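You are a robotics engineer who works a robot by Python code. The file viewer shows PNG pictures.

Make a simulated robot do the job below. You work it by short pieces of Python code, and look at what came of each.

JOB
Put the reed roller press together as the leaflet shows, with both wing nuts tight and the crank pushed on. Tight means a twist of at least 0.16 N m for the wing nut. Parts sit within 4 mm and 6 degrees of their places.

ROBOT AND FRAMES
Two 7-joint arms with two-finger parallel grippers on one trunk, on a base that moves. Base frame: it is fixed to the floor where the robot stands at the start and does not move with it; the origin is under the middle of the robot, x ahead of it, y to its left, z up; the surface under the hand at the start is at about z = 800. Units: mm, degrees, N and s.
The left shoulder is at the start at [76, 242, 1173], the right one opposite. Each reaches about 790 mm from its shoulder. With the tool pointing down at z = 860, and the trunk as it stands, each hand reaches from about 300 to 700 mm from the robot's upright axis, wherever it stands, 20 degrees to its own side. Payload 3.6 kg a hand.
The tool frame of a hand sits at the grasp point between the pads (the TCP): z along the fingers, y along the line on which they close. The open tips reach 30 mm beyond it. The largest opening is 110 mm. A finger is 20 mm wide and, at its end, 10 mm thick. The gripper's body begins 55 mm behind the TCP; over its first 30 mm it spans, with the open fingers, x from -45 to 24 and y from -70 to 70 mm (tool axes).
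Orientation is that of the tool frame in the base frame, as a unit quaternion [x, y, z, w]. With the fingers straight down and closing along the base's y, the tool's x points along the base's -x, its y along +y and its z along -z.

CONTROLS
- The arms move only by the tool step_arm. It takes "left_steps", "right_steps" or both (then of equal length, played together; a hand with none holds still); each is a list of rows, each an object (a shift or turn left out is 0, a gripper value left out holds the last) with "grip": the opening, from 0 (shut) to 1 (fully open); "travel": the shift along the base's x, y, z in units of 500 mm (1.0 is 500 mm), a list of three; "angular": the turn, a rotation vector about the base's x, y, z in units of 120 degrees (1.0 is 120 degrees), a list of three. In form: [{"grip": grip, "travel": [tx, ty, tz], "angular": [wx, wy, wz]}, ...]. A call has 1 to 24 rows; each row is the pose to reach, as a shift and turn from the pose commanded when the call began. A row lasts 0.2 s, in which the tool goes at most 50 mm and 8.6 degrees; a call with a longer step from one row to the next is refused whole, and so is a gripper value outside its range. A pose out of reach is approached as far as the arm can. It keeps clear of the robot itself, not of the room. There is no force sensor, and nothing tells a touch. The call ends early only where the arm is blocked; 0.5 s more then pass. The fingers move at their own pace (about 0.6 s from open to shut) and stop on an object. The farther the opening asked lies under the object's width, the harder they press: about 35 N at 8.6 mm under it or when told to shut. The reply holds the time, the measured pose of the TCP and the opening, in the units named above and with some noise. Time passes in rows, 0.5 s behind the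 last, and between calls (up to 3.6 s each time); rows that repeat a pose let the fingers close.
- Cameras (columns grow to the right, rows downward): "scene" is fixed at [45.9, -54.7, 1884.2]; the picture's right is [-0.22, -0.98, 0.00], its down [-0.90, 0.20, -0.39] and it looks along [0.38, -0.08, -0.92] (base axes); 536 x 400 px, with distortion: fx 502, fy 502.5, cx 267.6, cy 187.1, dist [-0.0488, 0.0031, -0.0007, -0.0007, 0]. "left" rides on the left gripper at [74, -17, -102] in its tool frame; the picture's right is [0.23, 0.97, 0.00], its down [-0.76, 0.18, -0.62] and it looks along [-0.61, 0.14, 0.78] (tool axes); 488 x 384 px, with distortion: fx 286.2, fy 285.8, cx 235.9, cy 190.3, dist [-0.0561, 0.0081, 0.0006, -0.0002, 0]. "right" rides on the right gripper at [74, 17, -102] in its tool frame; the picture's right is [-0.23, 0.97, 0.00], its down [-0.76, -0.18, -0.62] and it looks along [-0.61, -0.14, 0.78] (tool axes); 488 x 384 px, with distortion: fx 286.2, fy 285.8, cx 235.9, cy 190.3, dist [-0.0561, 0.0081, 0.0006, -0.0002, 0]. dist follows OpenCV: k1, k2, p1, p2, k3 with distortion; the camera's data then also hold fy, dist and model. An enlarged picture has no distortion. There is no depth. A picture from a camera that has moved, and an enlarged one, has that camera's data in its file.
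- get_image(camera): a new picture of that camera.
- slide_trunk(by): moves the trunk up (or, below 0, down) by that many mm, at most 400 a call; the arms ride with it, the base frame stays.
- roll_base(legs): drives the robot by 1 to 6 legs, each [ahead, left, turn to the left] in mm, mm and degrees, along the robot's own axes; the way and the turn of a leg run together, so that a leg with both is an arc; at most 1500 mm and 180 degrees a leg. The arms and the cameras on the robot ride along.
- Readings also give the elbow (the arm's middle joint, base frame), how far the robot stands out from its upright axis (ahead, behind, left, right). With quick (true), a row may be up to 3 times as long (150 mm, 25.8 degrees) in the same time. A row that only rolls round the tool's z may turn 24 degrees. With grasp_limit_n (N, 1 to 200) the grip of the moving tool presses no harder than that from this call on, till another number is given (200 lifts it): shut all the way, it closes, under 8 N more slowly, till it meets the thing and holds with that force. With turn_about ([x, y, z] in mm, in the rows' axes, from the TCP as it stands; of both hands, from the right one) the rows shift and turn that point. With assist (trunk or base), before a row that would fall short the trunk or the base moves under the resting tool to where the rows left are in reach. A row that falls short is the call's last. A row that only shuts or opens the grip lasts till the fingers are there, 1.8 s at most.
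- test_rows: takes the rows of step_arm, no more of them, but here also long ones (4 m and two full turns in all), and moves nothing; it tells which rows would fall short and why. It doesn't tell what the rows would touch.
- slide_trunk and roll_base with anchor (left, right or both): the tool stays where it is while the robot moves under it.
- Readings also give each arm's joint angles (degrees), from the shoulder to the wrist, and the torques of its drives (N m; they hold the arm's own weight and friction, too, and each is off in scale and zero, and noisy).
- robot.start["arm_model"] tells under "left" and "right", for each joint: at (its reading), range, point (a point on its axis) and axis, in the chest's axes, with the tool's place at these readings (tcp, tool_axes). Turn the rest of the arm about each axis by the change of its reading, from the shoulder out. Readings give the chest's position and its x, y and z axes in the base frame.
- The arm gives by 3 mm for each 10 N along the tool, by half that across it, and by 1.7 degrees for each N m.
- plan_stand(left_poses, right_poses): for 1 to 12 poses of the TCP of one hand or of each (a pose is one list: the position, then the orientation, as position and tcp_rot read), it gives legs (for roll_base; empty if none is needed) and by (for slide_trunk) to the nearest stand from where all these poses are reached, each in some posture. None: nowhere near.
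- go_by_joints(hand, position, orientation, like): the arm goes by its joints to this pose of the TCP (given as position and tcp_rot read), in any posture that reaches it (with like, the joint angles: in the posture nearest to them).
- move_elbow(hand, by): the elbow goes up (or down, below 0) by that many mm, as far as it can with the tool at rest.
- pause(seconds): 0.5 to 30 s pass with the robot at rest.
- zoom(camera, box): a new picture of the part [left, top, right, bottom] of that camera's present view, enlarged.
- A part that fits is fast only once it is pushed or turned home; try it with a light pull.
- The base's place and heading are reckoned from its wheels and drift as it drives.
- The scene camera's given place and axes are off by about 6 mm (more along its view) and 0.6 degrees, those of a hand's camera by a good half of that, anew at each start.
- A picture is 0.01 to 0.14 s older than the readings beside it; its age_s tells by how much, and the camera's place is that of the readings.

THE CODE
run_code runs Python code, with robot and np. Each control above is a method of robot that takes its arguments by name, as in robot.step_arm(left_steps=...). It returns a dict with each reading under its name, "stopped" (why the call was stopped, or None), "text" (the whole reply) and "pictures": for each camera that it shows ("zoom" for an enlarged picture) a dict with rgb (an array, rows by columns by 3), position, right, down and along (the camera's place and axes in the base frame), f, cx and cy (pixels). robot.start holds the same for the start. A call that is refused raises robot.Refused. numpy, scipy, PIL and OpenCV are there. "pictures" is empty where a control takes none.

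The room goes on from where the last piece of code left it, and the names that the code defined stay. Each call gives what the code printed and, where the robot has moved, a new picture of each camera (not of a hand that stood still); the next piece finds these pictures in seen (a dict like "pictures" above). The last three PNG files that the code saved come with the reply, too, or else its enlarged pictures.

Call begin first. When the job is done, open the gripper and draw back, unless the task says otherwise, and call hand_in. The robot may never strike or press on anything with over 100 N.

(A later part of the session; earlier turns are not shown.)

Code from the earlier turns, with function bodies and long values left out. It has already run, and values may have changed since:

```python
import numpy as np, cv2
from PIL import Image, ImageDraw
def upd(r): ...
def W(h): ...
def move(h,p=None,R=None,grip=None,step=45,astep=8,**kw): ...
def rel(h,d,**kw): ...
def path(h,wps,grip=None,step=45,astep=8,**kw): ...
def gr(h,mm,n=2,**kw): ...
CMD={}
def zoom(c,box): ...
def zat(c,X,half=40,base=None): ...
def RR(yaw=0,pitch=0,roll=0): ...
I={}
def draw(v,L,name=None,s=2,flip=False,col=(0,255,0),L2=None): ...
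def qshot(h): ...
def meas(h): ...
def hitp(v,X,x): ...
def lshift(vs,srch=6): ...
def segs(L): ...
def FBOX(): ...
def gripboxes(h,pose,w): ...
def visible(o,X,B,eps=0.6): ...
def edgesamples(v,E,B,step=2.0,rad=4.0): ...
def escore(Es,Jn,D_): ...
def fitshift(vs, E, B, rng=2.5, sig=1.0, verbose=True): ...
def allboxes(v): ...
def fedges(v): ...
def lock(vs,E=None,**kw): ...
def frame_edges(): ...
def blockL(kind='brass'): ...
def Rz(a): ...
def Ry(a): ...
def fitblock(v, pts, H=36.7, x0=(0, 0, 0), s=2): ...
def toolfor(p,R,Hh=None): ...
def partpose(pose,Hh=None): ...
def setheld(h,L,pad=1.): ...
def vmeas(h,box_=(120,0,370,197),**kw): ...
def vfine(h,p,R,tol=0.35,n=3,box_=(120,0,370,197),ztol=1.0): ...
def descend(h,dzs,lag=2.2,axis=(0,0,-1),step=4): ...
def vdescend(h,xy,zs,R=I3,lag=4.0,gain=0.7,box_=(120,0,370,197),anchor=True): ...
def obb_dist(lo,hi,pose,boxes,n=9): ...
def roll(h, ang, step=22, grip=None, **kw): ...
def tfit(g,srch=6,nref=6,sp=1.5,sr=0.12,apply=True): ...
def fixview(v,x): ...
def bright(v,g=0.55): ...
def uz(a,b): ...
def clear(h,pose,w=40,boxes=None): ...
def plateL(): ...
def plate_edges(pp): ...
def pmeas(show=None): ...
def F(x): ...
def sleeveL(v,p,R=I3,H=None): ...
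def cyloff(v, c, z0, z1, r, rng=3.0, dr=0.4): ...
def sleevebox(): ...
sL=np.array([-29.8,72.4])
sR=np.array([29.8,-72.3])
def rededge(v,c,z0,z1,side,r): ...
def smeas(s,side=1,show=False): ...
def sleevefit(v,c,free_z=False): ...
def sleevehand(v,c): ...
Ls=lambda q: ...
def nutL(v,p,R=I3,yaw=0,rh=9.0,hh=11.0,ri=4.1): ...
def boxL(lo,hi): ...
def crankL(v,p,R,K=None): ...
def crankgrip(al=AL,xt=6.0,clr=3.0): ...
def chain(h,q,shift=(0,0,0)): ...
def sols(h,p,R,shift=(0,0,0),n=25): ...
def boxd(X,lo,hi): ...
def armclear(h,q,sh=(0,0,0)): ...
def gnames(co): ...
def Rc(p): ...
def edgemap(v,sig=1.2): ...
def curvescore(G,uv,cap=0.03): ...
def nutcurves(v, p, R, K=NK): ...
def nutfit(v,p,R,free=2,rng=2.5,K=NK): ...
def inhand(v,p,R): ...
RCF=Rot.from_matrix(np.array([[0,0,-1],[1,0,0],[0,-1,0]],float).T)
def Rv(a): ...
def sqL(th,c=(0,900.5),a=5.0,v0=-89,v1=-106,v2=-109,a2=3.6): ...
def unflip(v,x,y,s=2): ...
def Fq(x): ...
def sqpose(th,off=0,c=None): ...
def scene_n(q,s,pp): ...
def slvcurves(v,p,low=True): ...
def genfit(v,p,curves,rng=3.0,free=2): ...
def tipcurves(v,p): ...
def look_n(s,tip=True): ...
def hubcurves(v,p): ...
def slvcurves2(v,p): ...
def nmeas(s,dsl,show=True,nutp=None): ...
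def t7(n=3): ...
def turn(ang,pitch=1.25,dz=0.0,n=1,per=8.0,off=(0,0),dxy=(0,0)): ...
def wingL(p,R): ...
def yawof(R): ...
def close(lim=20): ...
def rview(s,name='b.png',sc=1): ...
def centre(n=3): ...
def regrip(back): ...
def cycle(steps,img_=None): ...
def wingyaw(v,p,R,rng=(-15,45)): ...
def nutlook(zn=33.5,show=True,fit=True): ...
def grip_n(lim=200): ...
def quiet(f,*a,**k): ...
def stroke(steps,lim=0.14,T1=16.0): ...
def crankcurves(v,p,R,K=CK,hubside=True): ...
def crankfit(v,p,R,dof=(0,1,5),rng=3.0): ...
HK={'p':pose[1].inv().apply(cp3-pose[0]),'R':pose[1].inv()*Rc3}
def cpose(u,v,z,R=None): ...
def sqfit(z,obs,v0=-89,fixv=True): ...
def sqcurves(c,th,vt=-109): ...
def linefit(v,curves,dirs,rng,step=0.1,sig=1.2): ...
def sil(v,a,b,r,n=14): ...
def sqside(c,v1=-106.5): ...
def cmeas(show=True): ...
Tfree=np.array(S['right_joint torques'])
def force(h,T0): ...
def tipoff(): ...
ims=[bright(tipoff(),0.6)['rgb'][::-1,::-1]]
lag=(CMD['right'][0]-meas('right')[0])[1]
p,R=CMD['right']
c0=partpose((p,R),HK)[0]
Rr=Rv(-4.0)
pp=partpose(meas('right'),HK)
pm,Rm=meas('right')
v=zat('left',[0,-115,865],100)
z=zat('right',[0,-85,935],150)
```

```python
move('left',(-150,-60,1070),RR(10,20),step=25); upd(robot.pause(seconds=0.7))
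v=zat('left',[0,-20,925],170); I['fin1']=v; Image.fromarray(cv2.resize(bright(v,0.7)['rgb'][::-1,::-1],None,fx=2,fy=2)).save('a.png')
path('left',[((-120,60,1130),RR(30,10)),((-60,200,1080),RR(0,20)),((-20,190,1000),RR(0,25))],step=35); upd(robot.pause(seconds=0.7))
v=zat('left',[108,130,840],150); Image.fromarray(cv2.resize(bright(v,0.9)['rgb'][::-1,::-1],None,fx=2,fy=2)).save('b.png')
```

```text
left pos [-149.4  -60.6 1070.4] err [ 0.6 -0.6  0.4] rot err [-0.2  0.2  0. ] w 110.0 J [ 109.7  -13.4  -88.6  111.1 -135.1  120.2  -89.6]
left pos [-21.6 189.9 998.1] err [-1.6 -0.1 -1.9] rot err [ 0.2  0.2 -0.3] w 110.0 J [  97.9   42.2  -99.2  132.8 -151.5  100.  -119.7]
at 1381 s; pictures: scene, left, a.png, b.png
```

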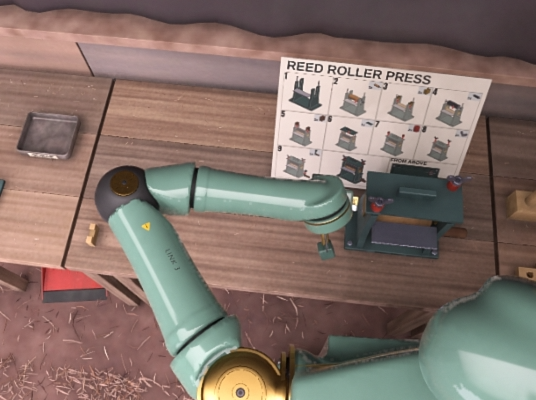

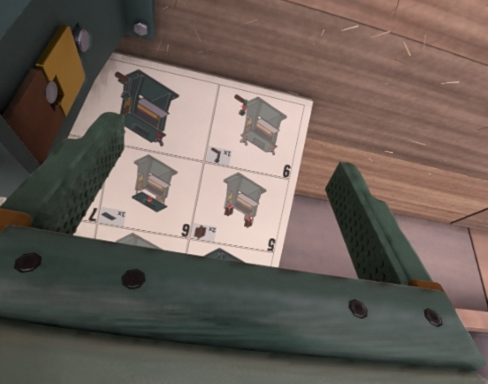

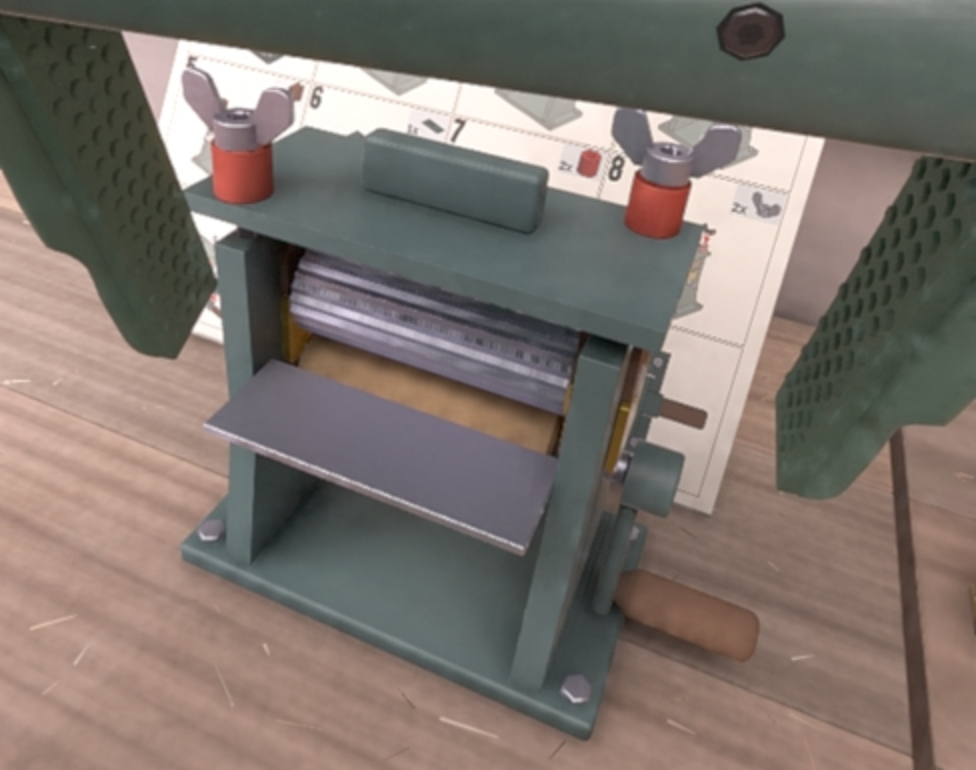

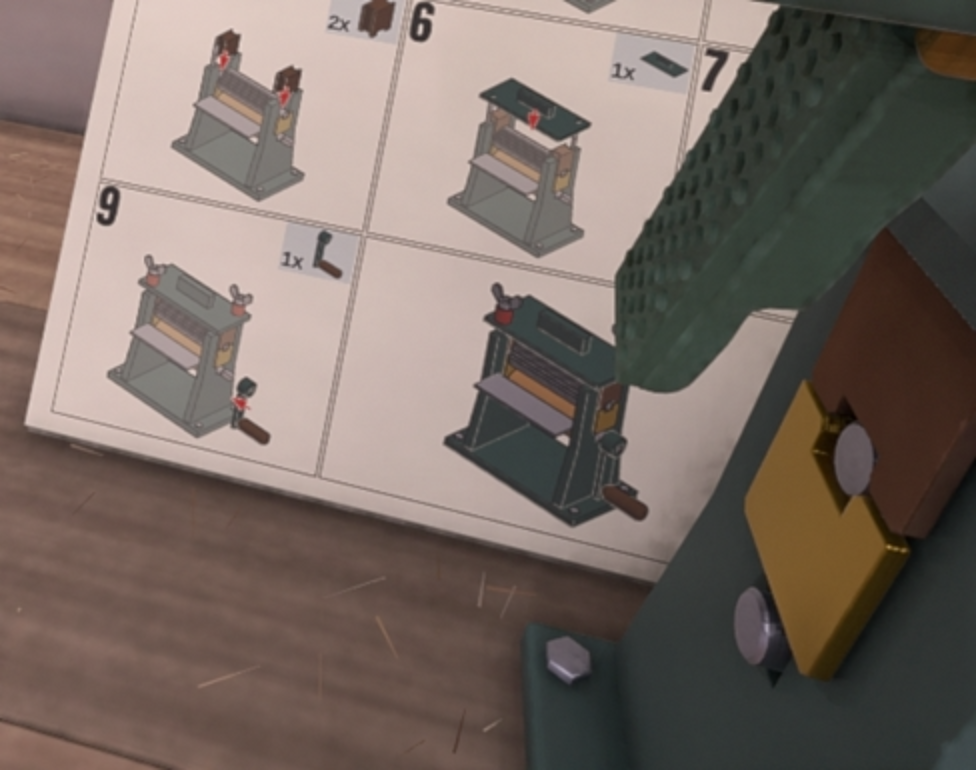

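```python
path('left',[((-30,215,1060),RR(0,20)),((-30,190,1150),RR(80,5)),((-20,90,1165),RR(170,0))],step=35); upd(robot.pause(seconds=0.8))
ims=[]
for s_ in (sL,sR):
    v=zat('left',[s_[0],s_[1],1028],55); q,s1=nutfit(v,np.r_[s_,1017.5],Rz(90),rng=5); Rw=Rz(270) if (v['position']-q)[1]>0 else Rz(90)
    a,s2=wingyaw(v,q,Rw,(-25,25)); print(q,'wings off the v axis by %.1f'%a,s1,s2); draw(v,wingL(q,Rw*Rz(a)),'c.png',s=1); ims.append(np.array(Image.open('c.png').convert('RGB'))[:384,:488])
Image.fromarray(np.hstack(ims)).save('a.png')
path('left',[((-60,200,1165),RR(150)),((-90,330,1150),RR(120))],step=35)
move('right',(-95,-260,1160),RR(85,20)); upd(robot.pause(seconds=3))
s=zoom('scene',[320,130,520,290]); Image.fromarray(cv2.resize(s['rgb'],None,fx=1.8,fy=1.8)).save('b.png'); print(W('left'),W('right'))
```

```text
left pos [ -21.    90.4 1164.6] err [-1.   0.4 -0.4] rot err [-0.1 -0.4 -0.1] w 110.0 J [ 105.4   17.5  -71.9  100.2 -131.9  139.1   20. ]
[ -28.5   75.9 1017.5] wings off the v axis by -0.5 3.253601333579262 2.150564496601959
[  31.2  -69.2 1017.5] wings off the v axis by 2.5 2.6696645829286942 1.9487008538834698
left pos [ -91.9  329.9 1148.5] err [-1.9 -0.1 -1.5] rot err [-0.4 -0.2 -0. ] w 110.0 J [ 113.1   67.1  -79.6  126.9 -118.9  133.3  -48.6]
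right pos [ -95.4 -258.6 1158.7] err [-0.4  1.4 -1.3] rot err [-0.2 -0.2  0. ] w 110.1 J [111.9  84.4 -76.  129.2 -97.5 115.  110.3]
110.0 110.1
at 1394 s; pictures: scene, right, left, c.png, a.png, b.png
```

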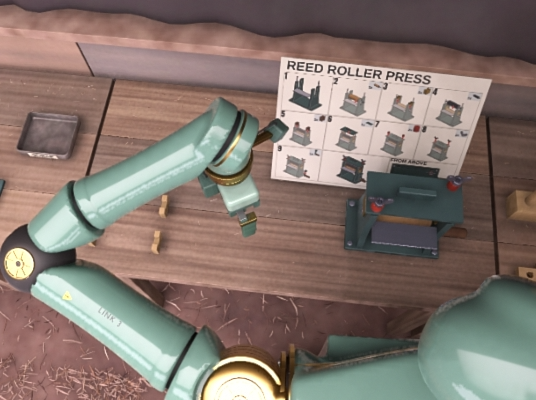

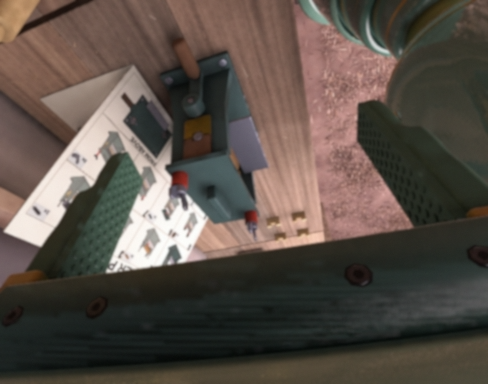

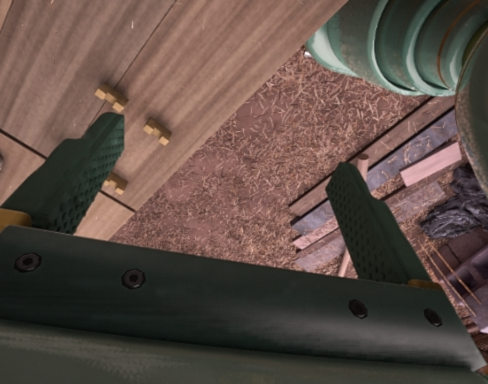

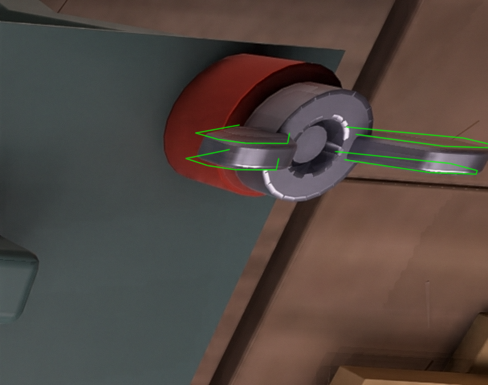

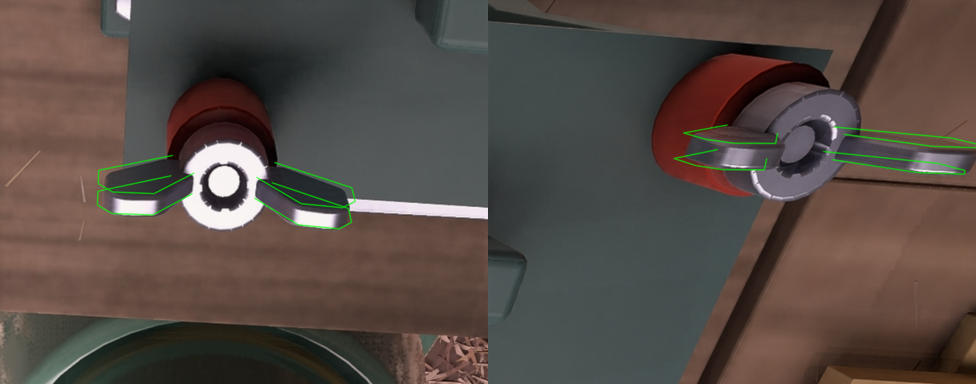

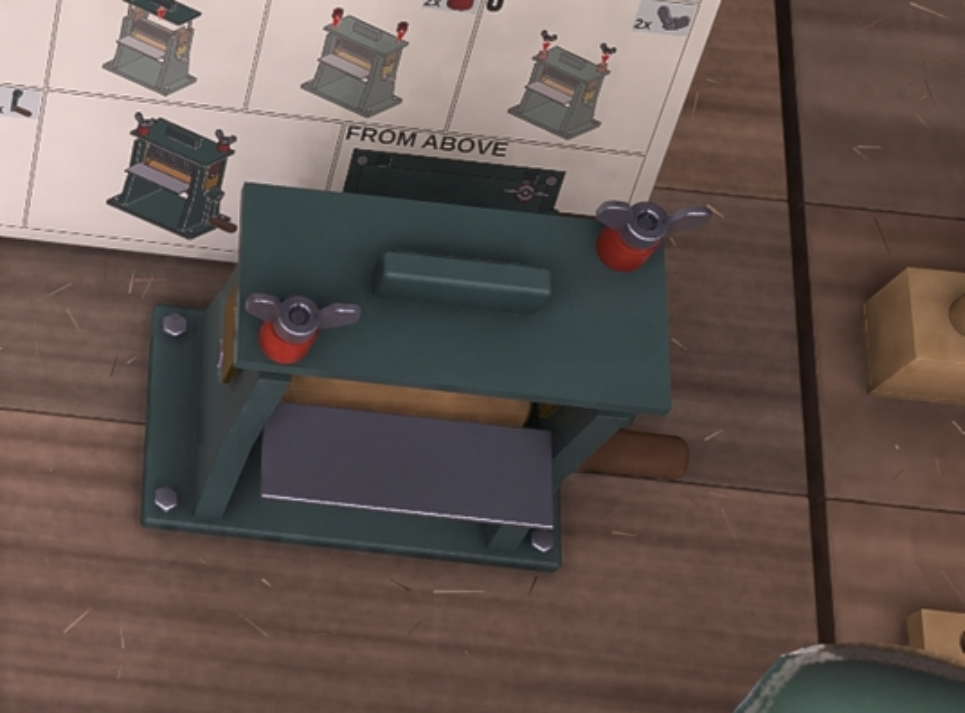

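Request:
hand_in()

```text
Handed in.
```

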